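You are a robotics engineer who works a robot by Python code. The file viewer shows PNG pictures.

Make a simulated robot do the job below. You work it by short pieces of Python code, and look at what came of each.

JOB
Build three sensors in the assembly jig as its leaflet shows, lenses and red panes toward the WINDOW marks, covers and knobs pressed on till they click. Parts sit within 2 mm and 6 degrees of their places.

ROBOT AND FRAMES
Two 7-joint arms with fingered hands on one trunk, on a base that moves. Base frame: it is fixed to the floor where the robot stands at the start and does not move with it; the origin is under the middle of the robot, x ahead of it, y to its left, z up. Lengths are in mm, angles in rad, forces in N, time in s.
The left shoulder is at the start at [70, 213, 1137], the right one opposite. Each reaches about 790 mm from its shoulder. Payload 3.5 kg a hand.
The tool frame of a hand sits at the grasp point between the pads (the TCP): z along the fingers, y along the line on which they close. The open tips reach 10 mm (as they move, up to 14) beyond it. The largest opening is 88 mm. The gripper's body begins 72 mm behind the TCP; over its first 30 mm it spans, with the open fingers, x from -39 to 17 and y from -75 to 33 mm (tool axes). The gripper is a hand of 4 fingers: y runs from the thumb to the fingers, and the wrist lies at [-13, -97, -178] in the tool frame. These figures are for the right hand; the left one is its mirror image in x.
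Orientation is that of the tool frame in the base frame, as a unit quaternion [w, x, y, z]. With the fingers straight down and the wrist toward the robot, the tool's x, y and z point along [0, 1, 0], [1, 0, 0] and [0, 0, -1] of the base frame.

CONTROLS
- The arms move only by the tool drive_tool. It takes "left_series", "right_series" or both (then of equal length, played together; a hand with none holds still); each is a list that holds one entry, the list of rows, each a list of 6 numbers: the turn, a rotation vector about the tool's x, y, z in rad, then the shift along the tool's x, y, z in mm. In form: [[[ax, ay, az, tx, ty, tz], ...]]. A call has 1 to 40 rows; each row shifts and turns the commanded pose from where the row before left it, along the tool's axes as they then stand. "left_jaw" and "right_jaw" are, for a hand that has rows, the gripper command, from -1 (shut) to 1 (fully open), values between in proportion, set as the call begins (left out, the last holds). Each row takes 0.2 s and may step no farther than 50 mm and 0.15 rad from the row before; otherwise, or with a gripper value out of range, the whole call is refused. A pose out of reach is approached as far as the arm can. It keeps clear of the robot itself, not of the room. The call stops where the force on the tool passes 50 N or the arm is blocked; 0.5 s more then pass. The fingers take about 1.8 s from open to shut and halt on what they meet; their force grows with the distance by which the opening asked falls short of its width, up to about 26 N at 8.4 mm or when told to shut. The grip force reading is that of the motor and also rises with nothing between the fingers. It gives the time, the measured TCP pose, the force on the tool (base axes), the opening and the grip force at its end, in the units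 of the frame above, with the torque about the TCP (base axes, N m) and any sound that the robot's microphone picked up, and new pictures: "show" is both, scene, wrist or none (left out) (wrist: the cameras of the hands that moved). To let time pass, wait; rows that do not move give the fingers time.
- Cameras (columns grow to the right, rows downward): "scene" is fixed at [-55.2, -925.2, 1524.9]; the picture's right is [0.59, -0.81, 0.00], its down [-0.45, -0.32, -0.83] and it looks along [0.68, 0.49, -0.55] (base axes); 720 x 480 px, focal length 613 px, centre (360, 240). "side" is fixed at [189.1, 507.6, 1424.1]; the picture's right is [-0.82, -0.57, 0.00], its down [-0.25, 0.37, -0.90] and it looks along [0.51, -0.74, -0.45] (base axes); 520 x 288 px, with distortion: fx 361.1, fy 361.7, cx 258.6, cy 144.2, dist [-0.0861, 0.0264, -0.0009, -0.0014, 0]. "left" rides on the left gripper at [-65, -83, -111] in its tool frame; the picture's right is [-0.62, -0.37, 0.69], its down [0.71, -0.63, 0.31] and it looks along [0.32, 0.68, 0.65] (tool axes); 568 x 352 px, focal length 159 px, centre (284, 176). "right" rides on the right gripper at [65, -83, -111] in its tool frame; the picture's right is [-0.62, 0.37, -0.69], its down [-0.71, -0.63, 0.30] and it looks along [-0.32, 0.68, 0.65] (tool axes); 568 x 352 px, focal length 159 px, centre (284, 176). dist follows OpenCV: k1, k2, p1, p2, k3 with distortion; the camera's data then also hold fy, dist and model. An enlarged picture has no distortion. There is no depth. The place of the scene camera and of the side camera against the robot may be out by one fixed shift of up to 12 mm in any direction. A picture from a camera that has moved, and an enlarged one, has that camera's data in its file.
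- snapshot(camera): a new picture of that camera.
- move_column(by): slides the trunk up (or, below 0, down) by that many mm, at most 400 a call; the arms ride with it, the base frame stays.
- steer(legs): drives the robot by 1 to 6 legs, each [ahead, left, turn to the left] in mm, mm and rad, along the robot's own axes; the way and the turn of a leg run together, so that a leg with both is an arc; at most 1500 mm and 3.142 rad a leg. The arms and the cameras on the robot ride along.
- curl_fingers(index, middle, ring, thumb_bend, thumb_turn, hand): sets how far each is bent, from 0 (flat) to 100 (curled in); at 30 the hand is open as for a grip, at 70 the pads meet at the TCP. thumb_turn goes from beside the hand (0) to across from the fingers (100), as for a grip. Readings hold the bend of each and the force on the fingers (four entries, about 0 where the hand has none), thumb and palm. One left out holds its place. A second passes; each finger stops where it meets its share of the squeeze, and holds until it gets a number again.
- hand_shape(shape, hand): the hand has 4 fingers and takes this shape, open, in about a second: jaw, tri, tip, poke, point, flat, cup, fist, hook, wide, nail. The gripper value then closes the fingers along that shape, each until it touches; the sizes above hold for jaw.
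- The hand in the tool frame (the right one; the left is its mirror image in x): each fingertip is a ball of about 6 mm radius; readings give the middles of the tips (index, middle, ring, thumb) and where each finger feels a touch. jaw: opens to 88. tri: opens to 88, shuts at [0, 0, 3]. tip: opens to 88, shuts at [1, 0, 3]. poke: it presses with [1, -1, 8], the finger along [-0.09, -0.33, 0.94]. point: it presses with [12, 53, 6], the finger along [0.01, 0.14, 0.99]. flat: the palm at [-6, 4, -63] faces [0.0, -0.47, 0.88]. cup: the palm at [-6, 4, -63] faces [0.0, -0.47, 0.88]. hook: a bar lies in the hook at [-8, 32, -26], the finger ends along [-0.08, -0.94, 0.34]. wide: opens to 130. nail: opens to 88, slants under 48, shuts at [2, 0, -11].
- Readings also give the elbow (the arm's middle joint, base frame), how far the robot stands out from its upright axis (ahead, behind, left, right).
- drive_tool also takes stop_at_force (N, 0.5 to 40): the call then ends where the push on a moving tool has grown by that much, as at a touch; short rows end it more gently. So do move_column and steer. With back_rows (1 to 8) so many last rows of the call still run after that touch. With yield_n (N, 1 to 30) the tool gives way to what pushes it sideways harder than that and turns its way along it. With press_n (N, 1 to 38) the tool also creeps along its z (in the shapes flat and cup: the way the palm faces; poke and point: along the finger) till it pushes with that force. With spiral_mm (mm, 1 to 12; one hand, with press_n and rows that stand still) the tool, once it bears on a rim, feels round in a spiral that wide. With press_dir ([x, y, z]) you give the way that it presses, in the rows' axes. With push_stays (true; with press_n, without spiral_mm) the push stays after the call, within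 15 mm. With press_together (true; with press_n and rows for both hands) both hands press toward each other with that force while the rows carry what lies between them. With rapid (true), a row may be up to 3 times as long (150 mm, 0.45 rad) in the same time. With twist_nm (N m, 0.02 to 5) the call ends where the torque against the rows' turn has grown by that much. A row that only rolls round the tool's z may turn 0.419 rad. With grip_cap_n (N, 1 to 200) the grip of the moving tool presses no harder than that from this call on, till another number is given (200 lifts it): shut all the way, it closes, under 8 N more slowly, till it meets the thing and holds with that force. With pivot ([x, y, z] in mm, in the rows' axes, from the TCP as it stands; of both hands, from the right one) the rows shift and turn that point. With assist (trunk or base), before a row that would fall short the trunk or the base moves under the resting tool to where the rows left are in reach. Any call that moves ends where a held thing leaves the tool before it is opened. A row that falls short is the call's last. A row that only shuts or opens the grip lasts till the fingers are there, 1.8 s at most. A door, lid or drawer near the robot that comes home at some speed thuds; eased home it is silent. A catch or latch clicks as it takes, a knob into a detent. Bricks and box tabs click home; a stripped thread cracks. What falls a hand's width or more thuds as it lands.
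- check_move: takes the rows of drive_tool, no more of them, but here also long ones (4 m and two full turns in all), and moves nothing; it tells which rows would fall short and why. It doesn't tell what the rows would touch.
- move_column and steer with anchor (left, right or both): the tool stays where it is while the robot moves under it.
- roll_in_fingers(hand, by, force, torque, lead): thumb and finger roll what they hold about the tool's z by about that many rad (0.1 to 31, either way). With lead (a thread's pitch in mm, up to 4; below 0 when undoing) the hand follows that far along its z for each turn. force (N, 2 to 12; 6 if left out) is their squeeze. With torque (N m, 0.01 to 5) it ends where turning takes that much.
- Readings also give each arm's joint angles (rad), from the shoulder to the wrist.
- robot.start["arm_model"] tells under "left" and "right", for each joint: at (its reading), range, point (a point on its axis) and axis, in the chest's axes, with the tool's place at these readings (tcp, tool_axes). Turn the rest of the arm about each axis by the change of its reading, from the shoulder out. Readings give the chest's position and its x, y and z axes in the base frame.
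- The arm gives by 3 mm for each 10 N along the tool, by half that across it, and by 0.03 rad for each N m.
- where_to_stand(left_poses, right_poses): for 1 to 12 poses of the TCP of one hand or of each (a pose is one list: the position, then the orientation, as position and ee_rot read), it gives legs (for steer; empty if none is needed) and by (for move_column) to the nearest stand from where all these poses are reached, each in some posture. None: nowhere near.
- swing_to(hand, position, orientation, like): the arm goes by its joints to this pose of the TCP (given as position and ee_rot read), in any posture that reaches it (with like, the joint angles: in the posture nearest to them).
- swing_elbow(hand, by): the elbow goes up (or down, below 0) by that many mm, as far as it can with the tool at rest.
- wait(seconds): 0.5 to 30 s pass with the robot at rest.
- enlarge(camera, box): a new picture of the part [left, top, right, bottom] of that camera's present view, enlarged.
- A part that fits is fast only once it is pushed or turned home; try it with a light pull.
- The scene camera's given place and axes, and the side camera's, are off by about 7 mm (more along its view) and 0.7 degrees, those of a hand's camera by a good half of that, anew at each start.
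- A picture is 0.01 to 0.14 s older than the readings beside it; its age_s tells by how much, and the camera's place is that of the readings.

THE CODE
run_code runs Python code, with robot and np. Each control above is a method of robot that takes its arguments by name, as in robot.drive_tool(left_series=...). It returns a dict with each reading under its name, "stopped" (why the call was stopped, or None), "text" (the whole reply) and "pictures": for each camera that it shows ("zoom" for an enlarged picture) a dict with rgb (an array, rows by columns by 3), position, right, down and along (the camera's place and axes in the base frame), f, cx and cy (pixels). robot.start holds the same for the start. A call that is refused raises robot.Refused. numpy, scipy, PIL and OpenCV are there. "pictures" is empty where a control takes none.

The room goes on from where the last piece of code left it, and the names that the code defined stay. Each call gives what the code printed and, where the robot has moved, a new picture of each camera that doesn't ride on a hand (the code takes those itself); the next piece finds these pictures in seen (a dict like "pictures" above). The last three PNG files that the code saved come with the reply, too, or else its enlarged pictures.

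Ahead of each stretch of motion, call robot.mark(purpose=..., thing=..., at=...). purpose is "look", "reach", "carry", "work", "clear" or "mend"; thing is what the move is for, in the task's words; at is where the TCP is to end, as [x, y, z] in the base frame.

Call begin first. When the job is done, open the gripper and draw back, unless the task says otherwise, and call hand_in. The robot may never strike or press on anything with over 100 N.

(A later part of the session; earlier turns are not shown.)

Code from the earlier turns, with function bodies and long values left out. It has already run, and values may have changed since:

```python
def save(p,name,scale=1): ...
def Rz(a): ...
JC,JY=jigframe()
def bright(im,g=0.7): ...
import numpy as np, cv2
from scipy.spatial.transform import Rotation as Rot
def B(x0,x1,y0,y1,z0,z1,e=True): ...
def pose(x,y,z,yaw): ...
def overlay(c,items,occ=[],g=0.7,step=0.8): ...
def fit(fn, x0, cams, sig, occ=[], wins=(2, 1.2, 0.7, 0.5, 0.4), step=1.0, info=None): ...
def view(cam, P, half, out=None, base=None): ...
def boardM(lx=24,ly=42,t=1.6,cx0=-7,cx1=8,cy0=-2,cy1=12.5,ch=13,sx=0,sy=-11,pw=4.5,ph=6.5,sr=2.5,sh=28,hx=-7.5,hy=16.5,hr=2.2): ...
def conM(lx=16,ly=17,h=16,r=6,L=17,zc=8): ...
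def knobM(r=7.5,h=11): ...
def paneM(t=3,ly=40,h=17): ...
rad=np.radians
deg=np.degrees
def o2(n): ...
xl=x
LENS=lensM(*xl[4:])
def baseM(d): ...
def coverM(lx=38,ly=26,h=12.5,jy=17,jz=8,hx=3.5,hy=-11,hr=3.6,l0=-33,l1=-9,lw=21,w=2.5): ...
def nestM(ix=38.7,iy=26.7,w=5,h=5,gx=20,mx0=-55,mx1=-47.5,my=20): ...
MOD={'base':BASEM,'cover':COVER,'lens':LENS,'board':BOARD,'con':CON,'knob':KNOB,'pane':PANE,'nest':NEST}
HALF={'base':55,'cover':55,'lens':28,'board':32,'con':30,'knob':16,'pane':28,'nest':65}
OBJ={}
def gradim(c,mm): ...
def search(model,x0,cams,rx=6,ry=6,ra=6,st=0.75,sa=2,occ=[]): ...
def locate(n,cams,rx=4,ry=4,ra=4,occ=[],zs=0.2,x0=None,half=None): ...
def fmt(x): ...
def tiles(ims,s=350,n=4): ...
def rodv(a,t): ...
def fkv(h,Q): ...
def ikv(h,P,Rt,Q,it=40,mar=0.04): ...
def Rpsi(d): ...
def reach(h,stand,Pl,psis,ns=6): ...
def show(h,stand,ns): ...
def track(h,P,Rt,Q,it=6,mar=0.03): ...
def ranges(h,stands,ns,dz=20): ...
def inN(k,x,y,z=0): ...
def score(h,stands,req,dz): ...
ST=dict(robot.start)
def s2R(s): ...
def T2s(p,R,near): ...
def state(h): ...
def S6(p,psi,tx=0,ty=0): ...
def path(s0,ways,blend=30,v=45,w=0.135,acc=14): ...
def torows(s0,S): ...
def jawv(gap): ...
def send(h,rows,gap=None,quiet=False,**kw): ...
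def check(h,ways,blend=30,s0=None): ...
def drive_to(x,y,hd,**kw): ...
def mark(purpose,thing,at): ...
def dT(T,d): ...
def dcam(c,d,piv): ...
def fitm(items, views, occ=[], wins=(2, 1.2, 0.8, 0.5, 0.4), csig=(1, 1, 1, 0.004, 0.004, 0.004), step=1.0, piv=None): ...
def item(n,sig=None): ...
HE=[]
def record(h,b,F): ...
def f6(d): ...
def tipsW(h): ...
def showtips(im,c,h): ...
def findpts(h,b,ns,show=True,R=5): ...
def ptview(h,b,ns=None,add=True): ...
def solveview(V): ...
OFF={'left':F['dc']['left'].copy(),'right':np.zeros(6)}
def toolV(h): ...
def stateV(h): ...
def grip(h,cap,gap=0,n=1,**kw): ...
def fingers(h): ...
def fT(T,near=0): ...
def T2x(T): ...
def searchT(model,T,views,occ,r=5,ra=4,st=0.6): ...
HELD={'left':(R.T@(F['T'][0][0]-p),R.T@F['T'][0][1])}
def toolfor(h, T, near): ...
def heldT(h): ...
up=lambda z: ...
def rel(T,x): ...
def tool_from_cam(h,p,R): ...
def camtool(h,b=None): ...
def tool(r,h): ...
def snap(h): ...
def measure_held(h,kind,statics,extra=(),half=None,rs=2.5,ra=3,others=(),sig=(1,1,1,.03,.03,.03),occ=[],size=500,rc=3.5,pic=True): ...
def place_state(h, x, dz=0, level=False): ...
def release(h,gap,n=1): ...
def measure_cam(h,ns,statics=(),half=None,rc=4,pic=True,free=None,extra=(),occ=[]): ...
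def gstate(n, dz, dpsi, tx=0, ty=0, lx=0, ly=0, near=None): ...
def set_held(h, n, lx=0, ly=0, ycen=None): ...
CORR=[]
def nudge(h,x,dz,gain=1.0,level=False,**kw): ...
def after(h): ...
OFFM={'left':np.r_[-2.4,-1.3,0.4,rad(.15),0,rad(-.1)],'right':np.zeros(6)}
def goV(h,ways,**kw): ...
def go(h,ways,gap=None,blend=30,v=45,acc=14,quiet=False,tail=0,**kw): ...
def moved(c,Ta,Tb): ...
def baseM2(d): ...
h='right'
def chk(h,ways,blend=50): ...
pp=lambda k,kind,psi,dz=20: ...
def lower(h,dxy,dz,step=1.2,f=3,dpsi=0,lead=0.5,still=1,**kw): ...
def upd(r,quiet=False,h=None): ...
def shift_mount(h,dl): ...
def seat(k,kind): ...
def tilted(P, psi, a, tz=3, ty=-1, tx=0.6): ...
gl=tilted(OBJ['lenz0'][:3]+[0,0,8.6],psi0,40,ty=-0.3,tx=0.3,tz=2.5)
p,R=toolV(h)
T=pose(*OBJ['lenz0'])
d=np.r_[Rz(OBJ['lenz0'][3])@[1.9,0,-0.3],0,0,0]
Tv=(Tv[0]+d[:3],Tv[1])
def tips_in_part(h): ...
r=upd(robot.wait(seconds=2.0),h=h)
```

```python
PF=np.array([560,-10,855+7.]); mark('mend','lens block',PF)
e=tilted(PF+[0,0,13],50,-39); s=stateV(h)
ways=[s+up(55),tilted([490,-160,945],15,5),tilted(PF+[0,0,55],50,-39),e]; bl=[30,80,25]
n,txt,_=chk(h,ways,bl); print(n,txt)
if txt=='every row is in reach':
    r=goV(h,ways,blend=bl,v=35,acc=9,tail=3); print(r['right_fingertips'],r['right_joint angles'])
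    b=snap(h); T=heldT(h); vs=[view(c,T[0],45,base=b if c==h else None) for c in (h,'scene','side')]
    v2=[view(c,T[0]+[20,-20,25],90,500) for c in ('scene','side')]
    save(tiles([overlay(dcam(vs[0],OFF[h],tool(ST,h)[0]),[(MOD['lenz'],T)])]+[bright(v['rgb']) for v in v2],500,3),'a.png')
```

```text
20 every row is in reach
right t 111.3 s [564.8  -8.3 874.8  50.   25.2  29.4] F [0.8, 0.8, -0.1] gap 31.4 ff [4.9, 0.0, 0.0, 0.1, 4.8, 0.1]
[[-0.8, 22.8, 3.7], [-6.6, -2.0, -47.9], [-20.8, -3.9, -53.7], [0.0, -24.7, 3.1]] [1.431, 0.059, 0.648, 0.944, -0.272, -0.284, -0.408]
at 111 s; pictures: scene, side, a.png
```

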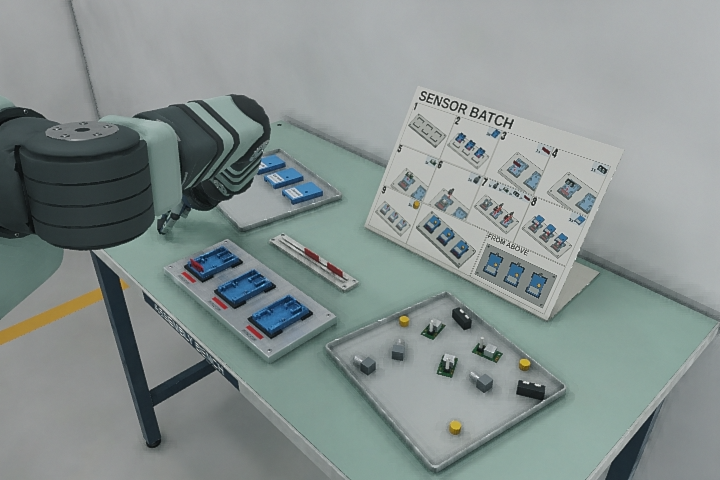

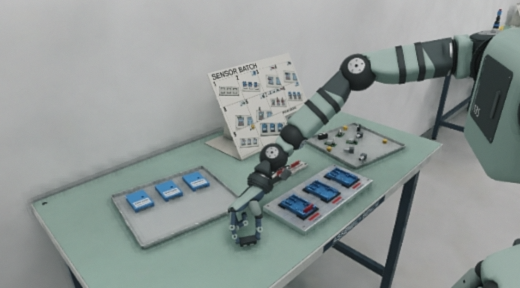

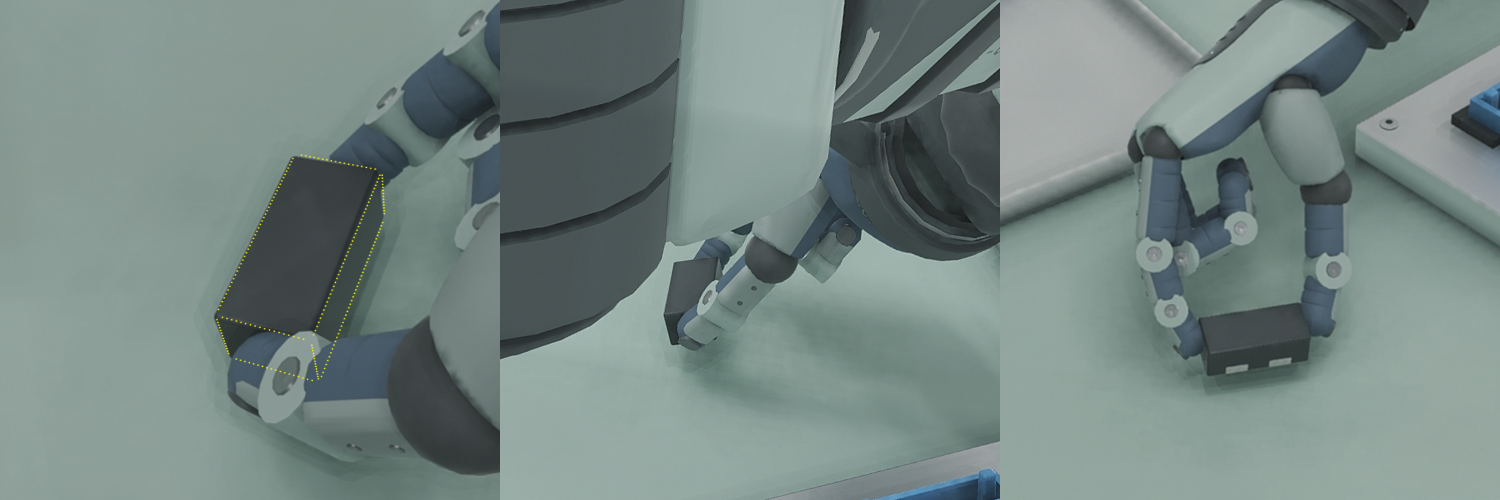

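```python
r=lower(h,[0,0],14,step=1.6,f=2.5,lead=2.5)
r=release(h,47)
def lying(k):  # lens model rolled k quarter turns from the upside-down pose, origin at its footprint centre
    Rr=Rot.from_euler('y',-90*k,degrees=True).as_matrix()@Rot.from_euler('x',180,degrees=True).as_matrix(); c=np.array([0,0,xl[6]/2]); hh=xl[4]/2 if k%2 else xl[6]/2; M=[]
    f=lambda P:np.round((P-c)@Rr.T,6)+[0,0,hh]
    for m in LENS:
        if m[0]=='box': a,b=f(m[1]),f(m[2]); M.append(('box',np.minimum(a,b),np.maximum(a,b),True))
        else: M.append((m[0],f(m[1])))
    return M
MOD['leny']=lying(1); HALF['leny']=32
c0=heldT(h); cen=c0[0]+c0[1]@[0,0,8.3]
x,i,vs=locate('leny0',['side',dcam(view(h,cen,35),OFF[h],tool(ST,h)[0])],6,6,8,zs=1,x0=np.r_[cen[:2],855,rad(140)],occ=[fingers(h)]); print(fmt(x),i); OBJ['leny0']=x
save(tiles([overlay(v,[item('leny0')[:2]],[fingers(h)]) for v in vs],450,3),'a.png')
```

```text
right t 113.7 s [567.2  -9.5 862.4  49.9  25.2  29.2] F [0.0, -0.1, -0.3] gap 31.4 ff [5.1, 0.0, 0.0, 0.0, 5.0, 0.1]
right t 115.2 s [567.2  -9.6 862.4  49.9  25.2  29.2] F [0.01, 0.0, -0.06] gap 46.6 ff [0.0, 0.0, 0.1, 0.2, 0.1, 0.1]
[561.44  -4.12 854.4 ] 138.5 [('side', 215, 0.1), ('right', 73, 0.14)]
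at 115 s; pictures: scene, side, a.png
```

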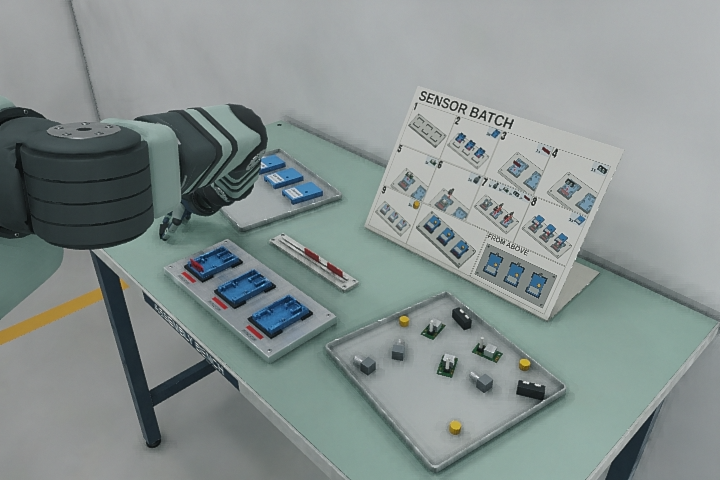

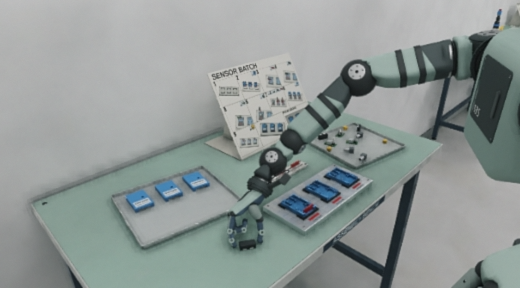

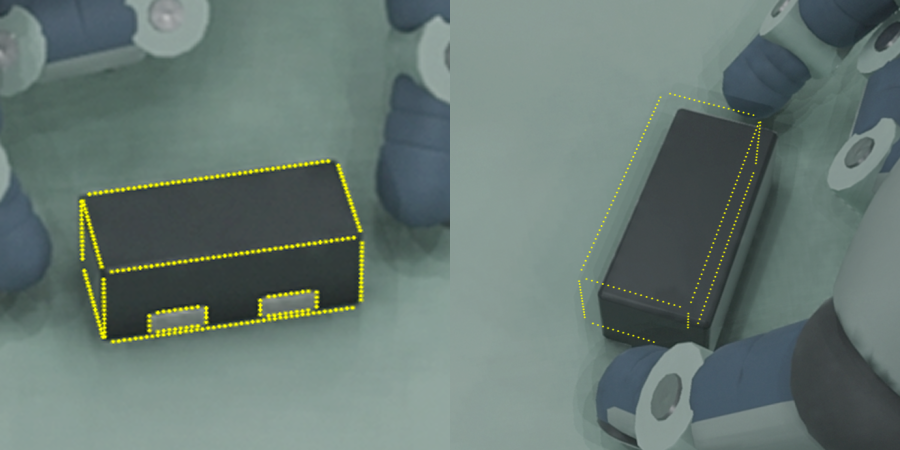

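```python
cs=[view(c,JC+Rz(JY)@[sx*65,sy*155,-8],25) for c in('scene','side') for sx,sy in((1,1),(-1,1),(-1,-1),(1,-1)) if not(c=='scene' and sy==1)]
x,i=fit(lambda x:([B(-x[0],x[0],-x[1],x[1],x[2],x[3])],pose(JC[0],JC[1],0,JY)),[70,160,855,870],cs,[2,2,2,2],wins=(2,1.2,.7)); print('jig plate',x,i); ZB=x[2]
x,i,vs=locate('leny0',['side'],6,6,3,zs=.01,x0=np.r_[OBJ['leny0'][:2],855,OBJ['leny0'][3]],occ=[fingers(h)]); print(fmt(x),i); OBJ['leny0']=x
b=snap(h); V,ims=ptview(h,b); print(list(V['obs']))
F=measure_cam(h,['leny0'],rc=5,extra=['side'])
p,R=toolV(h); T=pose(*OBJ['leny0']); print('tips in block frame',((np.array(ST['right_fingertips'])@R.T+p-T[0])@T[1])[[0,3]])
```

```text
jig plate [ 69.75 159.99 854.52 868.02] [('scene', 146, 0.08), ('scene', 126, 0.05), ('side', 135, 0.07), ('side', 141, 0.05), ('side', 140, 0.11), ('side', 70, 0.1)]
[561.2   -3.45 855.  ] 138.9 [('side', 213, 0.09)]
['h0']
cam off [-3.98  5.43  0.75] mm [ 0.01 -0.09  0.07] deg [('ri', 0, 168, 0.04), ('si', 0, 213, 0.14)]
toolV [563.25  -4.12 863.12  50.    25.12  29.17]
tips in block frame [[ -0.15 -30.83   5.85]
 [ -1.27  29.06   5.4 ]]
at 115 s; pictures: a.png
```

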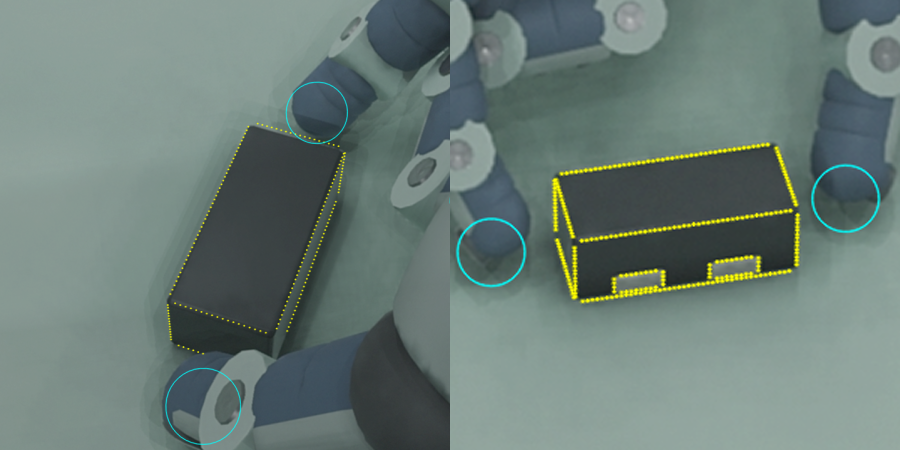

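```python
HE.pop()
p,R=toolV(h); Pc=p+R@[-0.3,-1,3]; ps=49.5
ways=[tilted(Pc+[0,0,z],ps,a,ty=-1,tx=-.3) for a,z in [(-26,3),(-13,4.5),(0,5),(13,4.5),(26,3.5),(40,1.5)]]
n,txt,_=chk(h,ways,10); print(n,txt)
if txt=='every row is in reach':
    off=OFF[h].copy(); r=goV(h,ways,blend=10,v=45,acc=16,tail=2); OFF[h]=(off+OFFM[h])/2
    F=measure_cam(h,['leny0','base0'],statics=['nest0'],rc=5,extra=['side','scene'],free=['leny0'])
    p,R=toolV(h); T=pose(*OBJ['leny0']); print('tips in block frame',((np.array(ST['right_fingertips'])@R.T+p-T[0])@T[1])[[0,3]])
```

```text
13 every row is in reach
right t 120.3 s [563.6  -6.8 864.4  49.6 -25.8 -30. ] F [0.3, 0.3, 0.2] gap 46.6 ff [0.0, 0.1, 0.0, 0.0, 0.1, 0.0]
leny0 moved [-0.22  0.04  0.1 ] -0.59
cam off [-1.58  1.32  2.53] mm [-0.04 -0.24  0.07] deg [('ri', 0, 193, 0.15), ('si', 0, 129, 0.13), ('sc', 0, 58, 0.16)]
toolV [562.06  -5.47 866.93  49.6  -25.85 -30.22]
tips in block frame [[ -3.7  -29.21   9.95]
 [ -5.02  30.67  10.19]]
at 120 s; pictures: scene, side, a.png
```

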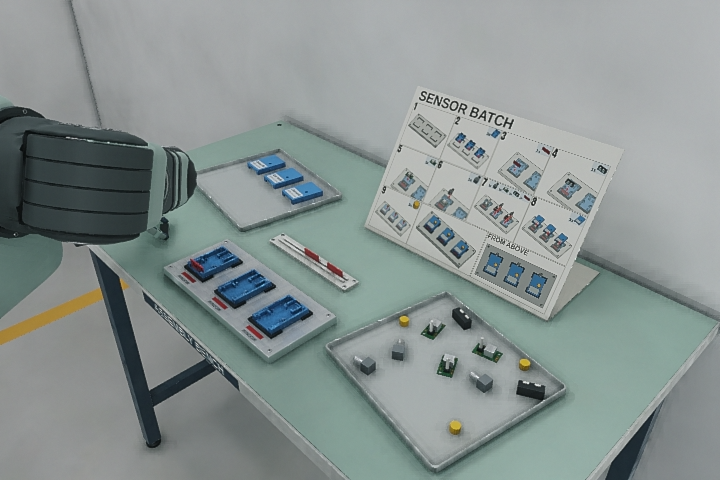

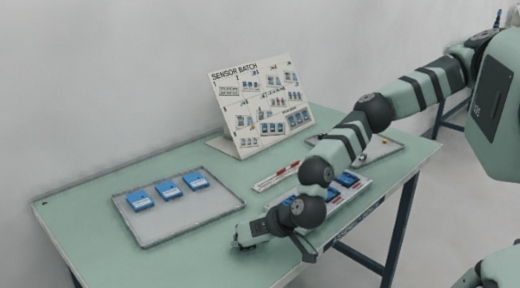

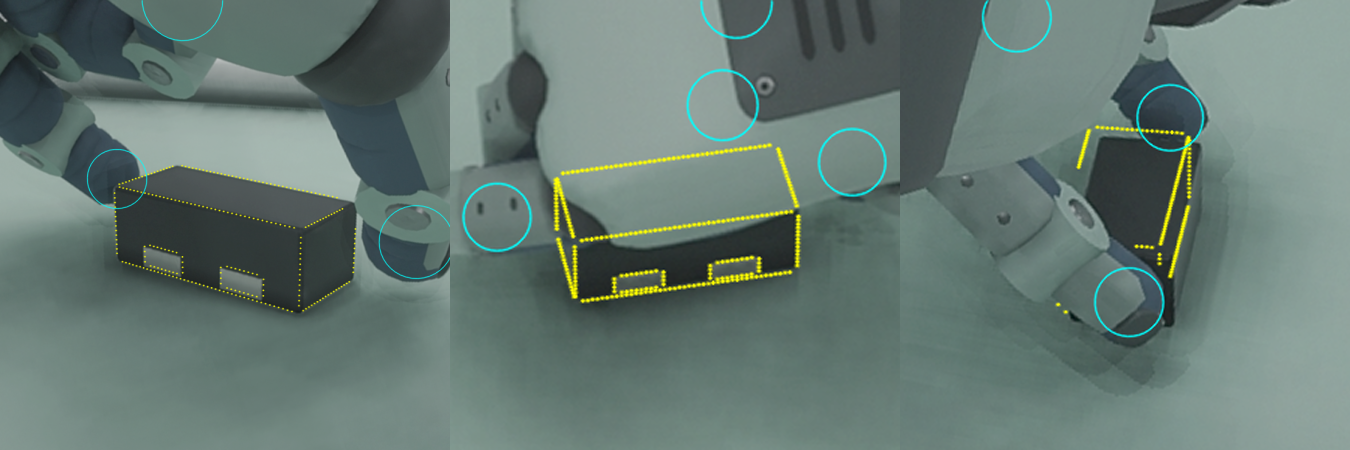

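```python
HE.pop()
vsc=view('scene',OBJ['leny0'][:3]+[0,0,6],30)
x,i,_=locate('leny0',[vs[0],vsc],3,3,2,zs=2,x0=OBJ['leny0']+[.8,-1.6,-1,0],occ=[]); print(fmt(x),i); OBJ['leny0']=x
OFF[h]=OFFM[h].copy()
F=measure_cam(h,['leny0'],rc=5,extra=['scene'])
p,R=toolV(h); T=pose(*OBJ['leny0']); print('tips in block frame',((np.array(ST['right_fingertips'])@R.T+p-T[0])@T[1])[[0,3]])
```

```text
[562.34  -5.17 853.2 ] 138.8 [('side', 216, 0.1), ('scene', 160, 0.1)]
cam off [-0.77 -0.36  0.86] mm [-0.1  -0.15  0.03] deg [('ri', 0, 201, 0.12), ('sc', 0, 124, 0.07)]
toolV [562.87  -7.15 865.26  49.6  -25.92 -30.13]
tips in block frame [[ -3.48 -28.87  10.13]
 [ -4.3   31.02  10.47]]
at 120 s; pictures: a.png
```

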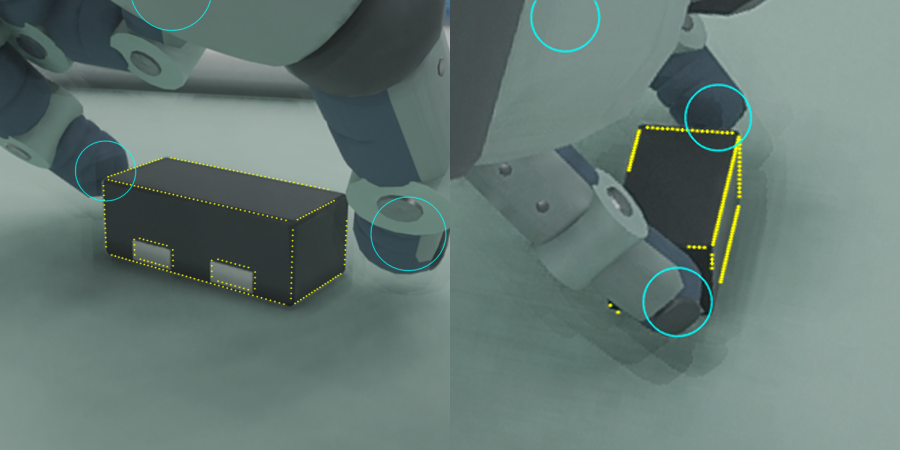

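```python
d=np.r_[Rz(OBJ['leny0'][3])@[3.0,-0.5,-3.8],0,0,0]; Tv=toolV(h); Tv=(Tv[0]+d[:3],Tv[1])
r=goV(h,[stateV(h)+d],acc=2,v=2,stop_at_force=3)
r=grip(h,5); OFF[h][:3]=Tv[0]-tool(ST,h)[0]; set_held(h,'leny0'); print(r.get('right_touch'))
Pc=OBJ['leny0'][:3]+[0,0,6.7]
ways=[tilted(Pc+[0,0,z],ps,a,ty=-1,tx=-.3,tz=2) for a,z in [(40,7),(26,11),(13,12),(0,12),(-13,12),(-26,11),(-41,8)]]
n,txt,_=chk(h,ways,10); print(n,txt)
if txt=='every row is in reach':
    r=goV(h,ways,blend=10,acc=12,tail=1); print(r['right_fingertips'])
    b=snap(h); T=heldT(h); vs=[view(c,T[0],45,base=b if c==h else None) for c in (h,'scene','side')]
    save(tiles([overlay(dcam(vs[0],OFF[h],tool(ST,h)[0]),[(MOD['leny'],T)])]+[bright(v['rgb']) for v in vs[1:]],450,3),'a.png')
```

```text
right t 121.2 s [562.   -4.2 860.4  49.6 -25.8 -29.9] F [-0.8, -0.2, -0.2] gap 46.6 ff [0.0, 0.1, 0.0, 0.0, 0.0, 0.0]
right t 122.3 s [562.   -4.3 860.5  49.6 -25.8 -29.9] F [-0.03, 0.07, -0.06] gap 35.7 ff [3.4, 0.1, 0.0, 0.1, 3.5, 0.0]
tips [[-0.2, 22.5, 2.9], [-6.5, -3.2, -42.0], [-20.7, -6.3, -47.4], [-0.3, -24.1, 2.2]]
predicted in hand [ 4.24 -0.8   7.2 ]
[[-0.1, 19.0, 3.7], None, None, [-0.2, -19.0, 1.9]]
14 every row is in reach
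right t 125.8 s [564.3  -6.2 868.4  49.8  26.3  30.7] F [1.2, 1.2, -1.2] gap 34.5 ff [4.3, 0.1, 0.0, 0.1, 4.2, 0.0]
[[-0.1, 21.5, 3.4], [-7.2, -2.9, -47.0], [-21.3, -4.1, -54.5], [-0.3, -24.1, 2.2]]
at 126 s; pictures: scene, side, a.png
```

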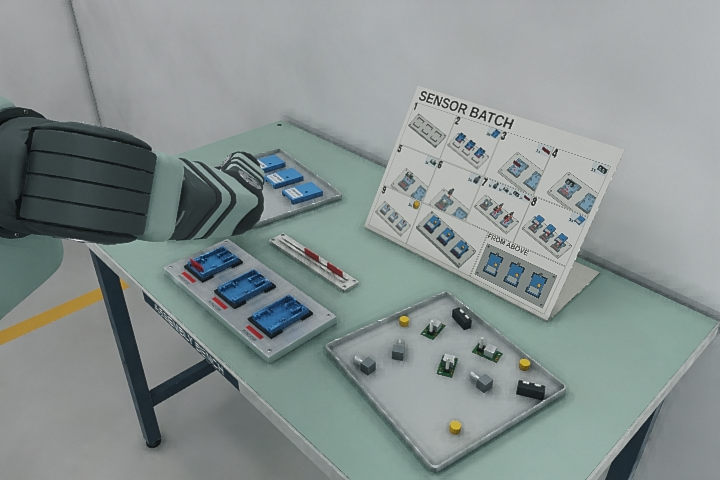

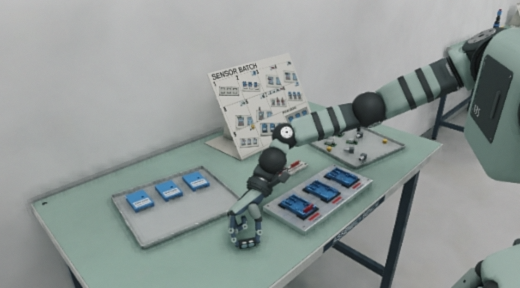

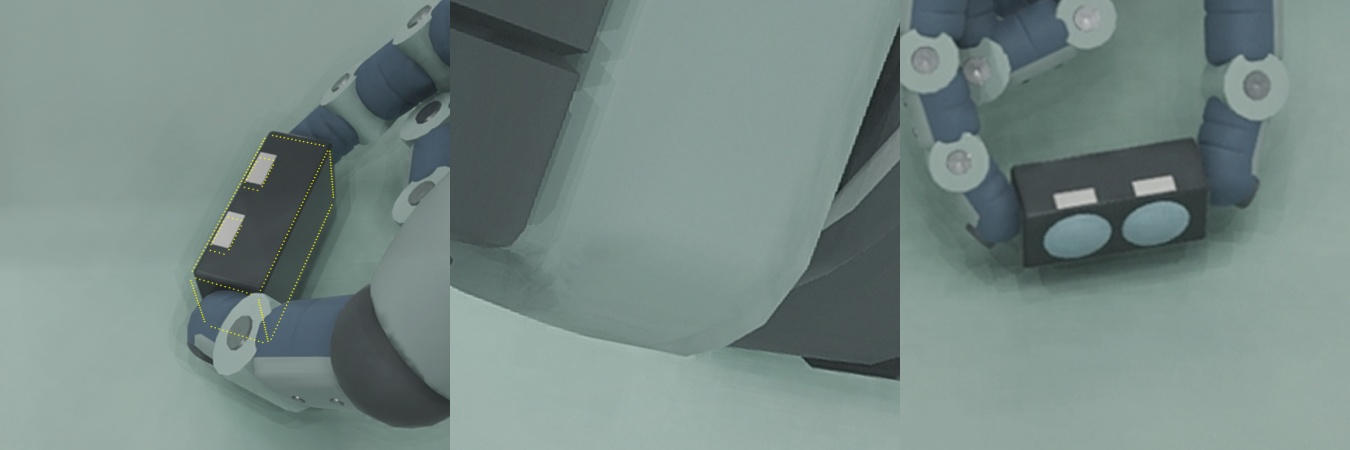

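```python
print(ST['right_elbow'],ST['right_joint angles'])
r=lower(h,[0,0],6.5,step=1.3,f=2.5,lead=1.5)
r=release(h,47)
ZB=853.4; c0=heldT(h); cen=c0[0]+c0[1]@[0,0,6.7]
x,i,vs=locate('lens0',['side'],6,6,6,zs=.01,x0=np.r_[cen[:2],ZB,rad(-40.5)],occ=[fingers(h)]); print(fmt(x),i); OBJ['lens0']=x
OFF[h]=np.r_[-3,3,0,0,0,0]; F=measure_cam(h,['lens0'],rc=5,extra=['side'])
def tips_vs(n): p,R=toolV(h); T=pose(*OBJ[n]); print('tips in part frame',((np.array(ST['right_fingertips'])@R.T+p-T[0])@T[1])[[0,3]].round(1).tolist())
tips_vs('lens0')
```

```text
[434.5, -364.5, 1103.6] [0.956, 0.077, 2.161, 0.684, 0.808, -0.047, -1.728]
right t 127.2 s [564.9  -4.7 862.6  49.7  26.4  30.7] F [0.8, -1.3, 1.7] gap 34.3 ff [4.6, 0.0, 0.0, 0.1, 4.4, 0.0]
right t 129.1 s [565.   -3.9 863.5  49.8  26.4  30.7] F [0.07, -0.19, 0.44] gap 46.1 ff [0.0, 0.0, 0.0, 0.0, 0.1, 0.0]
[561.17  -2.55 853.4 ] -41.2 [('side', 289, 0.1)]
Traceback (most recent call last):
  File "code69", line 7, in <module>
    OFF[h]=np.r_[-3,3,0,0,0,0]; F=measure_cam(h,['lens0'],rc=5,extra=['side'])
                                  ~~~~~~~~~~~^^^^^^^^^^^^^^^^^^^^^^^^^^^^^^^^^
  File "code35", line 9, in measure_cam
    x=search(MOD[n0[:-1]],OBJ[n0],[dcam(vs[0],d0,pv)],rc,rc,0,st=.5,occ=fg); d0[:3]+=OBJ[n0][:3]-x[:3]
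                                                                             ^^^^^^^^^^^^^^^^^^^^^^^^^
numpy._core._exceptions._UFuncOutputCastingError: Cannot cast ufunc 'add' output from dtype('float64') to dtype('int64') with casting rule 'same_kind'
at 129 s; pictures: scene, side, 1263_zoom.png, 1264_zoom.png, 1265_zoom.png
```

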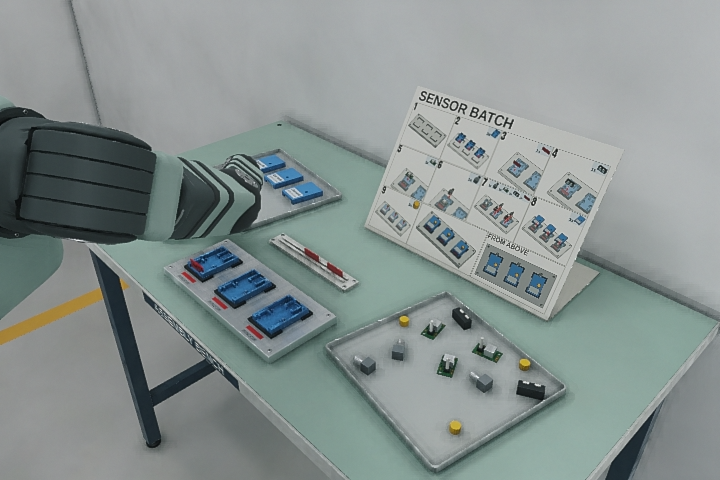

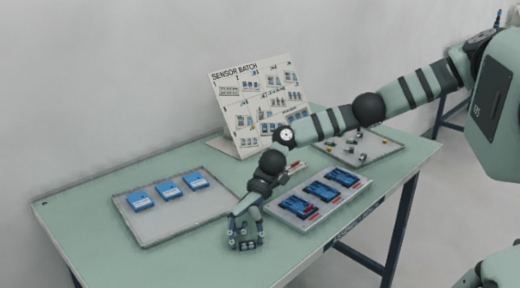

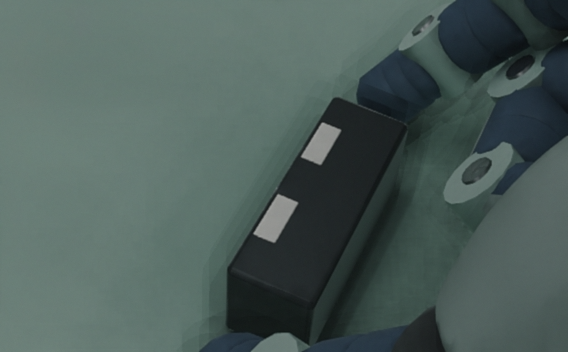

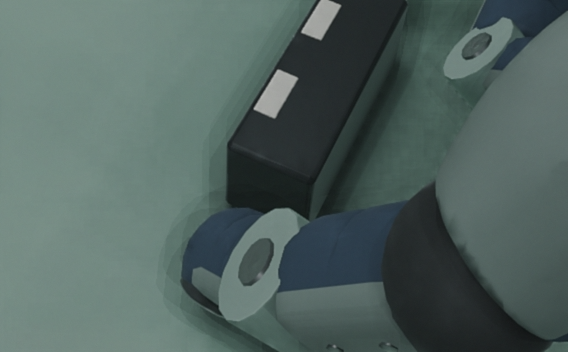

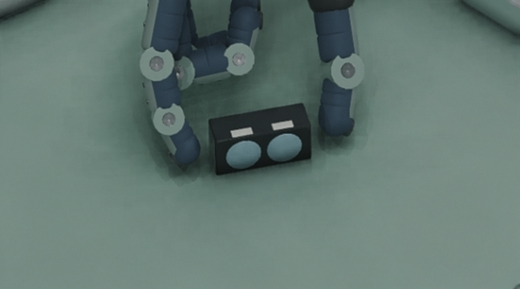

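```python
OFF[h]=np.r_[-3.,3,0,0,0,0]; F=measure_cam(h,['lens0'],rc=5,pic=False)
def tips_vs(n): p,R=toolV(h); T=pose(*OBJ[n]); print('tips in part frame',((np.array(ST['right_fingertips'])@R.T+p-T[0])@T[1])[[0,3]].round(1).tolist())
tips_vs('lens0')
Pc=OBJ['lens0'][:3]+[0,0,10.8]; ps=deg(OBJ['lens0'][3])+90
ways=[tilted(Pc+[0,0,z],ps,a,ty=-1,tx=-.3) for a,z in [(-27,0),(-13,1),(0,1)]]
n,txt,_=chk(h,ways,10); print(n,txt)
if txt=='every row is in reach':
    r=goV(h,ways,blend=10,acc=14,tail=2); print(ST['right_elbow'],ST['right_joint angles'])
    F=measure_cam(h,['lens0'],rc=5,extra=['side']); tips_vs('lens0')
    print(chk(h,[state(h)+up(50),pp(0,'lens',79,60),pp(0,'lens',79,14)],25)[:2])
```

```text
cam off [-3.4   1.08 -1.14] mm [-0.03 -0.09  0.02] deg [('ri', 0, 175, 0.05)]
toolV [561.58  -2.83 862.32  49.79  26.37  30.58]
tips in part frame [[-2.0, 29.4, 7.2], [-0.0, -29.9, 7.4]]
8 every row is in reach
right t 131.2 s [564.8  -4.  867.4  48.4   0.3   0.6] F [0.0, 0.2, -0.1] gap 46.2 ff [0.0, 0.0, 0.0, 0.0, 0.0, 0.1]
[440.8, -351.0, 1117.8] [1.035, 0.059, 1.861, 1.08, 0.712, 0.695, -1.639]
cam off [-2.28  0.1   0.95] mm [-0.   -0.04  0.09] deg [('ri', 0, 271, 0.07), ('si', 0, 290, 0.1)]
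toolV [562.48  -3.85 868.37  48.48   0.3    0.56]
tips in part frame [[1.6, 29.3, 12.1], [1.7, -30.1, 13.4]]
(9, 'every row is in reach')
at 131 s; pictures: scene, side, a.png
```

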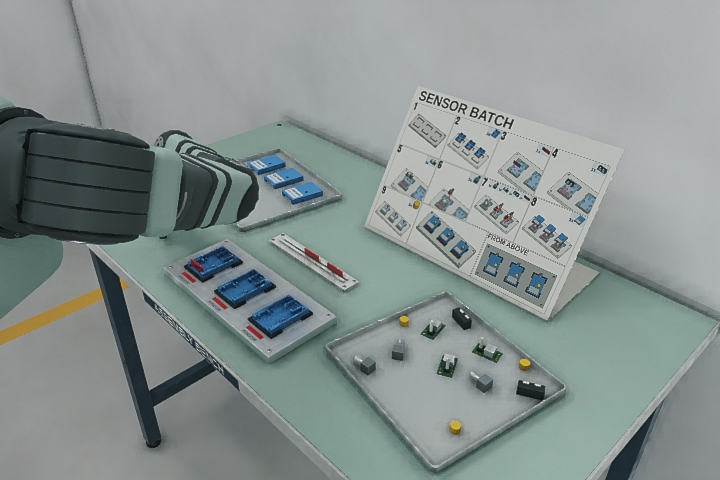

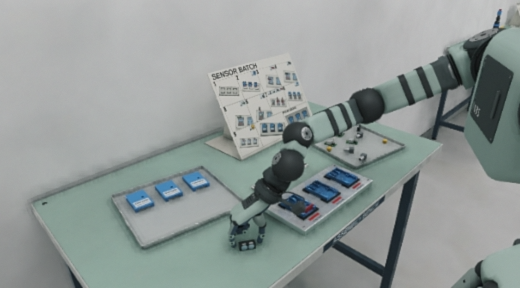

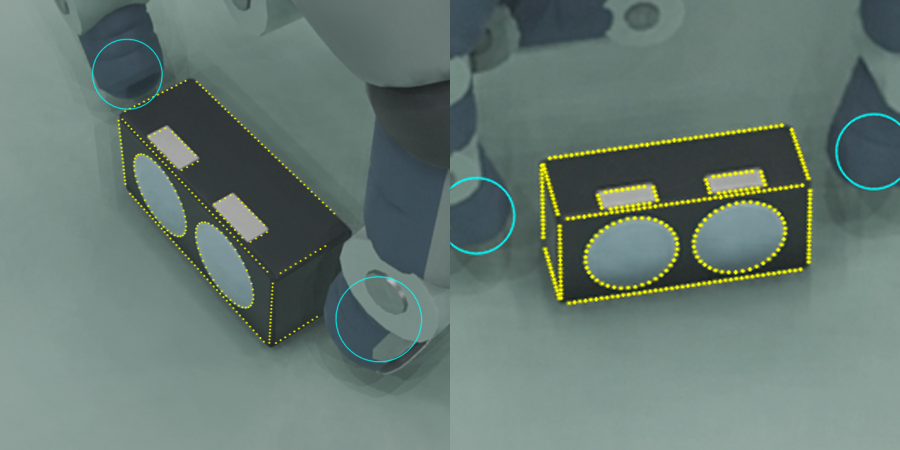

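```python
def fine_grip(n,want,cap,tol=0.7,ly=0):
    # shift so that the pinch point lies at want (x,z) in the part's frame, then close
    p,R=toolV(h); T=pose(*OBJ[n]); tp=((np.array(ST[h+'_fingertips'])@R.T+p-T[0])@T[1])[[0,3]].mean(0)
    d=T[1]@(np.array(want,float)-tp); Tv=p.copy(); print('pinch error',-d@T[1])
    if np.abs(d).max()>tol: goV(h,[stateV(h)+np.r_[d,0,0,0]],acc=3,quiet=True); Tv=p+d
    r=grip(h,cap); OFF[h][:3]=Tv-tool(ST,h)[0]; set_held(h,n,want[0],want[1]); return r
r=fine_grip('lens0',[0,0,10.4],5)
st=seat(0,'lens'); t=toolfor(h,pose(*st),80); mark('carry','lens block',t); s=stateV(h)
ways=[s+up(62),t+up(45),t+up(21)]; bl=[25,20]
r=goV(h,ways,blend=bl,v=35,acc=9,tail=3); print(stateV(h)-t,r['right_fingertips'],r['right_elbow'])
if not r['stopped']:
    F=measure_held(h,'lens',['base0','nest0','pane0'],extra=['scene','side'],half=48,ra=6,sig=(1.5,1.5,1.5,.08,.08,.08)); print('rel',fT(rel(F['T'][0],st))); tips_in_part(h)
```

```text
pinch error [ 1.67 -0.42  2.37]
right t 133.0 s [563.2  -1.6 866.1  48.6   0.4   0.6] F [0.41, 0.0, 0.24] gap 33.9 ff [3.8, 0.0, 0.0, 0.1, 3.7, 0.2]
tips [[-0.4, 21.6, 4.0], [-6.7, -4.3, -41.9], [-20.7, -6.3, -49.1], [0.4, -24.5, 2.6]]
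predicted in hand [ 0.02 -1.45 12.6 ]
right t 136.8 s [ 514.5 -179.6  906.3   79.2   -0.3    0.5] F [-0.1, -0.7, 0.0] gap 31.5 ff [4.8, 0.0, 0.0, 0.0, 4.7, 0.0]
[ 2.12 -0.17 20.67  0.12 -0.3  -0.23] [[-0.4, 21.6, 4.0], [-7.0, -2.1, -47.9], [-22.0, -3.3, -54.0], [-0.5, -24.1, 3.0]] [445.5, -532.5, 1124.3]
cam off [-2.61  1.54  1.03] mm [ 0.1  -0.1   0.03] deg [('ri', 0, 249, 0.07), ('ri', 1, 527, 0.05), ('ri', 2, 346, 0.1), ('ri', 3, 140, 0.14), ('sc', 0, 185, 0.07), ('sc', 1, 544, 0.06), ('sc', 2, 342, 0.11), ('sc', 3, 135, 0.11), ('si', 0, 236, 0.09), ('si', 1, 536, 0.11), ('si', 2, 353, 0.09), ('si', 3, 132, 0.16)]
toolV [ 511.9  -178.11  907.34   79.23   -0.18    0.36] in hand [-0.39 -0.19 12.88] change [-0.42  1.26  0.28] [0.34 0.57 1.17] sd [0.04 0.06 0.05]
rel [ 2.1   2.01 20.92] yaw -1.01 tilt [0.2  0.48]
tips in part: index [-0.31 21.75  8.97] thumb [  0.49 -23.94   9.78] bend [54.0, 99.0, 100.0, 55.0, 100.0]
at 137 s; pictures: scene, side, a.png
```

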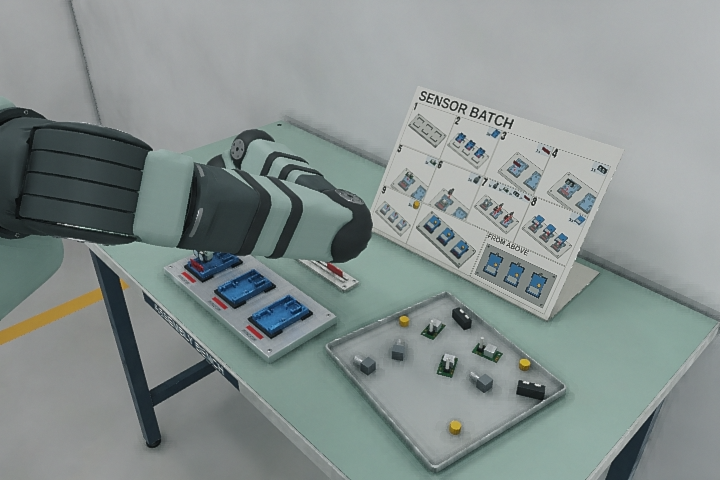

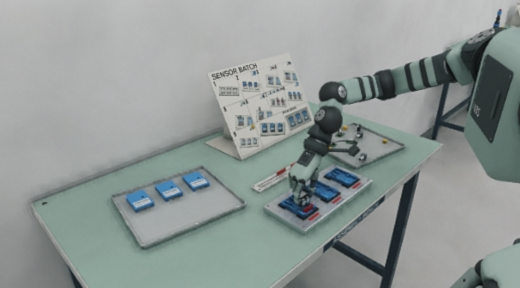

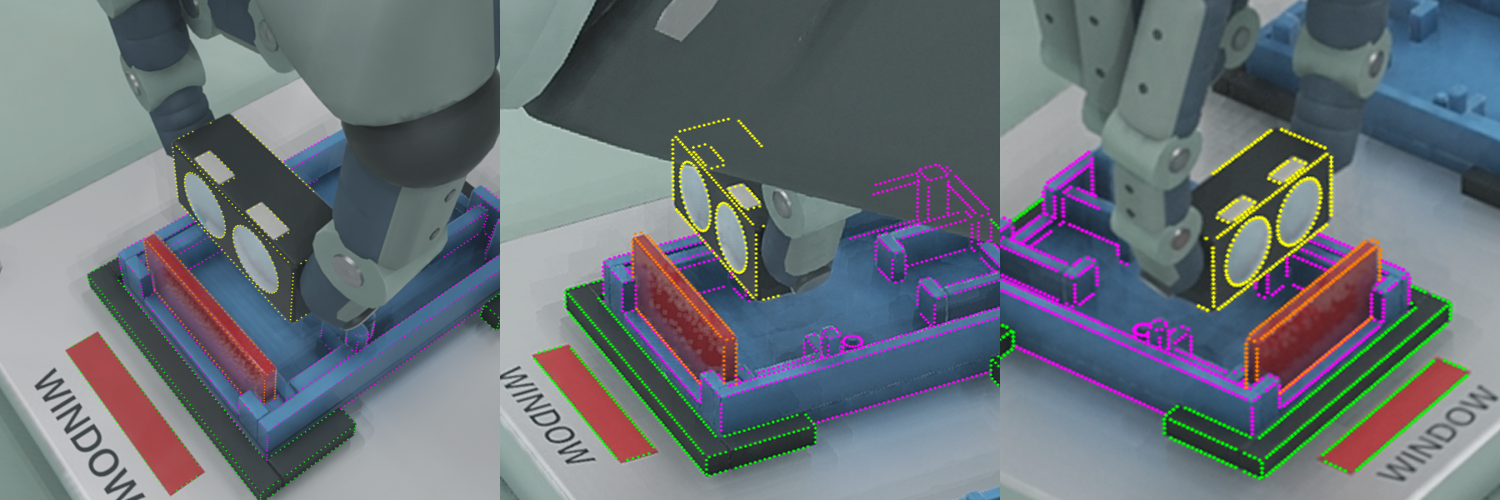

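```python
def nudge(h,x,dz,gain=1.0,level=False,mid=0.45,**kw):
    s=stateV(h); t=place_state(h,x,dz,level); d=t-s; d[:2]*=gain; CORR.append(dict(h=h,s=s,d=d)); print('cmd',d)
    ways=[s+d] if abs(d[2])<4 else [s+d*np.r_[1,1,mid,1,1,1],s+d]
    return goV(h,ways,acc=3,v=6,blend=2,quiet=True,**kw)
nudge(h,st,8.0,0.9,level=True,tail=2)
F=measure_held(h,'lens',['base0','nest0','pane0'],extra=['scene','side'],half=48,rs=1.5,ra=2,pic=False); after(h); print('rel',fT(rel(F['T'][0],st)))
```

```text
cmd [ -2.25  -1.52 -12.92   1.01   0.44  -0.28]
cam off [-1.92  0.44  0.54] mm [-0.04  0.03  0.06] deg [('ri', 0, 248, 0.07), ('ri', 1, 358, 0.07), ('ri', 2, 335, 0.08), ('ri', 3, 138, 0.13), ('sc', 0, 183, 0.06), ('sc', 1, 365, 0.09), ('sc', 2, 336, 0.11), ('sc', 3, 135, 0.14), ('si', 0, 185, 0.09), ('si', 1, 492, 0.11), ('si', 2, 343, 0.07), ('si', 3, 132, 0.11)]
toolV [ 509.48 -179.21  895.15   80.19    0.3     0.33] in hand [-0.83 -0.21 12.49] change [-0.43 -0.02 -0.38] [-0.83 -0.27 -1.51] sd [0.05 0.06 0.06]
got [ -2.42  -1.11 -12.2    0.96   0.48  -0.04] excess [-0.17  0.41  0.73 -0.05  0.04  0.25]
rel [0.35 0.58 9.11] yaw 1.46 tilt [ 0.   -0.84]
at 138 s; pictures: scene, side, a.png
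```

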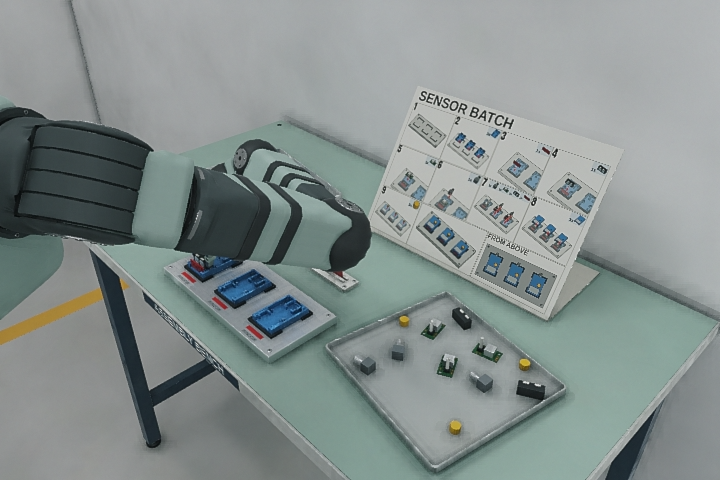

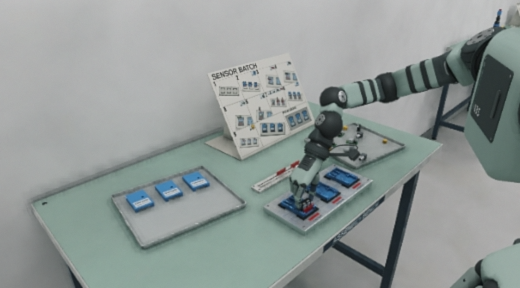

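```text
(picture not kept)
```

```python
print(ST['right_fingertips'],ST['right_touch'],ST['right_wrist_force'],ST['right_finger forces']); tips_in_part(h)
p,R=toolV(h); print(((np.array(ST['right_fingertips'])@R.T+p-OBJ['base0'][:3])@Rz(OBJ['base0'][3]))[[0,3]])
save(tiles([bright(v['rgb']) for v in F['views']],600,3),'a.png')
```

```text
[[0.1, 21.9, 2.8], [-7.0, -2.1, -47.9], [-22.0, -3.3, -54.0], [-1.1, -23.9, 3.7]] [[-0.1, 18.6, 3.4], None, None, [-0.1, -20.1, 2.2]] [0.0, 0.4, 0.0] [5.2, 0.1, 0.0, 0.1, 5.4, 0.0]
tips in part: index [-0.62 22.22  9.47] thumb [  0.07 -23.6    9.04] bend [55.0, 99.0, 100.0, 55.0, 100.0]
[[-21.63  22.63  22.5 ]
 [-19.78 -23.15  21.4 ]]
at 138 s; pictures: a.png
```

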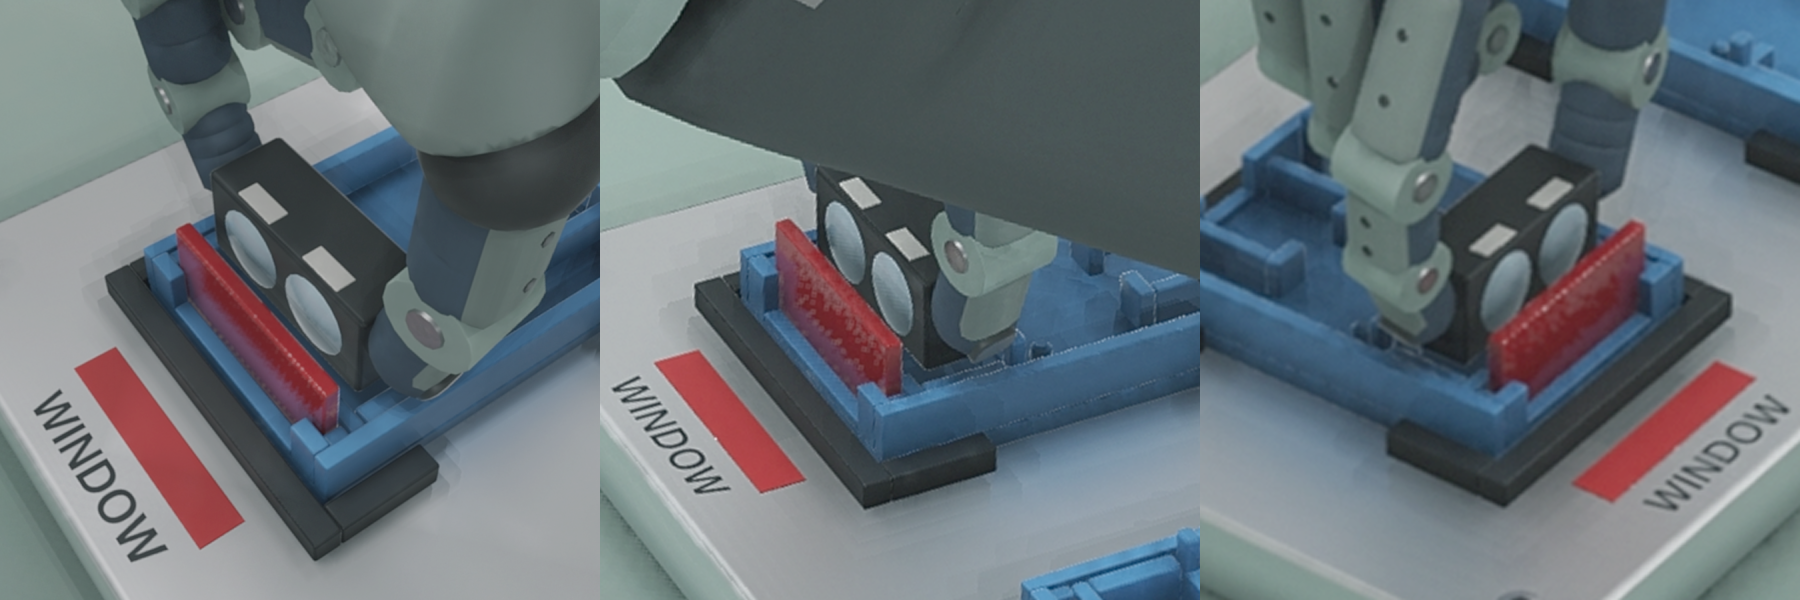

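```python
def insert(h,st,dz_end,gain=0.8,f=2.5,step=1.2):
    s=stateV(h); t=place_state(h,st,dz_end); d=t-s; print('cmd',d)
    r=lower(h,d[:2]*gain,-d[2],step=step,f=f,dpsi=d[3],lead=0.3); return s,r
s,r=insert(h,st,3.0)
F=measure_held(h,'lens',['base0','nest0','pane0'],extra=['scene','side'],half=48,rs=1.5,ra=2); print('got',stateV(h)-s); print('rel',fT(rel(F['T'][0],st)))
```

```text
cmd [-0.44 -0.48 -6.11 -1.46  0.01 -0.01]
right t 139.9 s [ 510.6 -180.5  888.2   78.6    0.3    0.3] F [0.5, 1.1, 1.4] gap 33.3 ff [6.2, 0.0, 0.0, 0.0, 5.4, 0.1]
cam off [-1.6   0.78  1.34] mm [-0.01  0.09  0.29] deg [('ri', 0, 174, 0.06), ('ri', 1, 340, 0.1), ('ri', 2, 336, 0.1), ('ri', 3, 134, 0.25), ('sc', 0, 137, 0.1), ('sc', 1, 302, 0.14), ('sc', 2, 336, 0.11), ('sc', 3, 107, 0.15), ('si', 0, 155, 0.15), ('si', 1, 381, 0.19), ('si', 2, 320, 0.07), ('si', 3, 103, 0.27)]
toolV [ 508.95 -179.74  889.52   78.91    0.28    0.42] in hand [ 0.26 -0.28 12.75] change [ 1.09 -0.08  0.26] [-0.05  1.88  1.96] sd [0.1  0.08 0.07]
got [-0.53 -0.53 -5.63 -1.27 -0.02  0.1 ]
rel [-1.19 -0.14  3.23] yaw -1.76 tilt [ 1.93 -0.88]
at 140 s; pictures: scene, side, a.png
```

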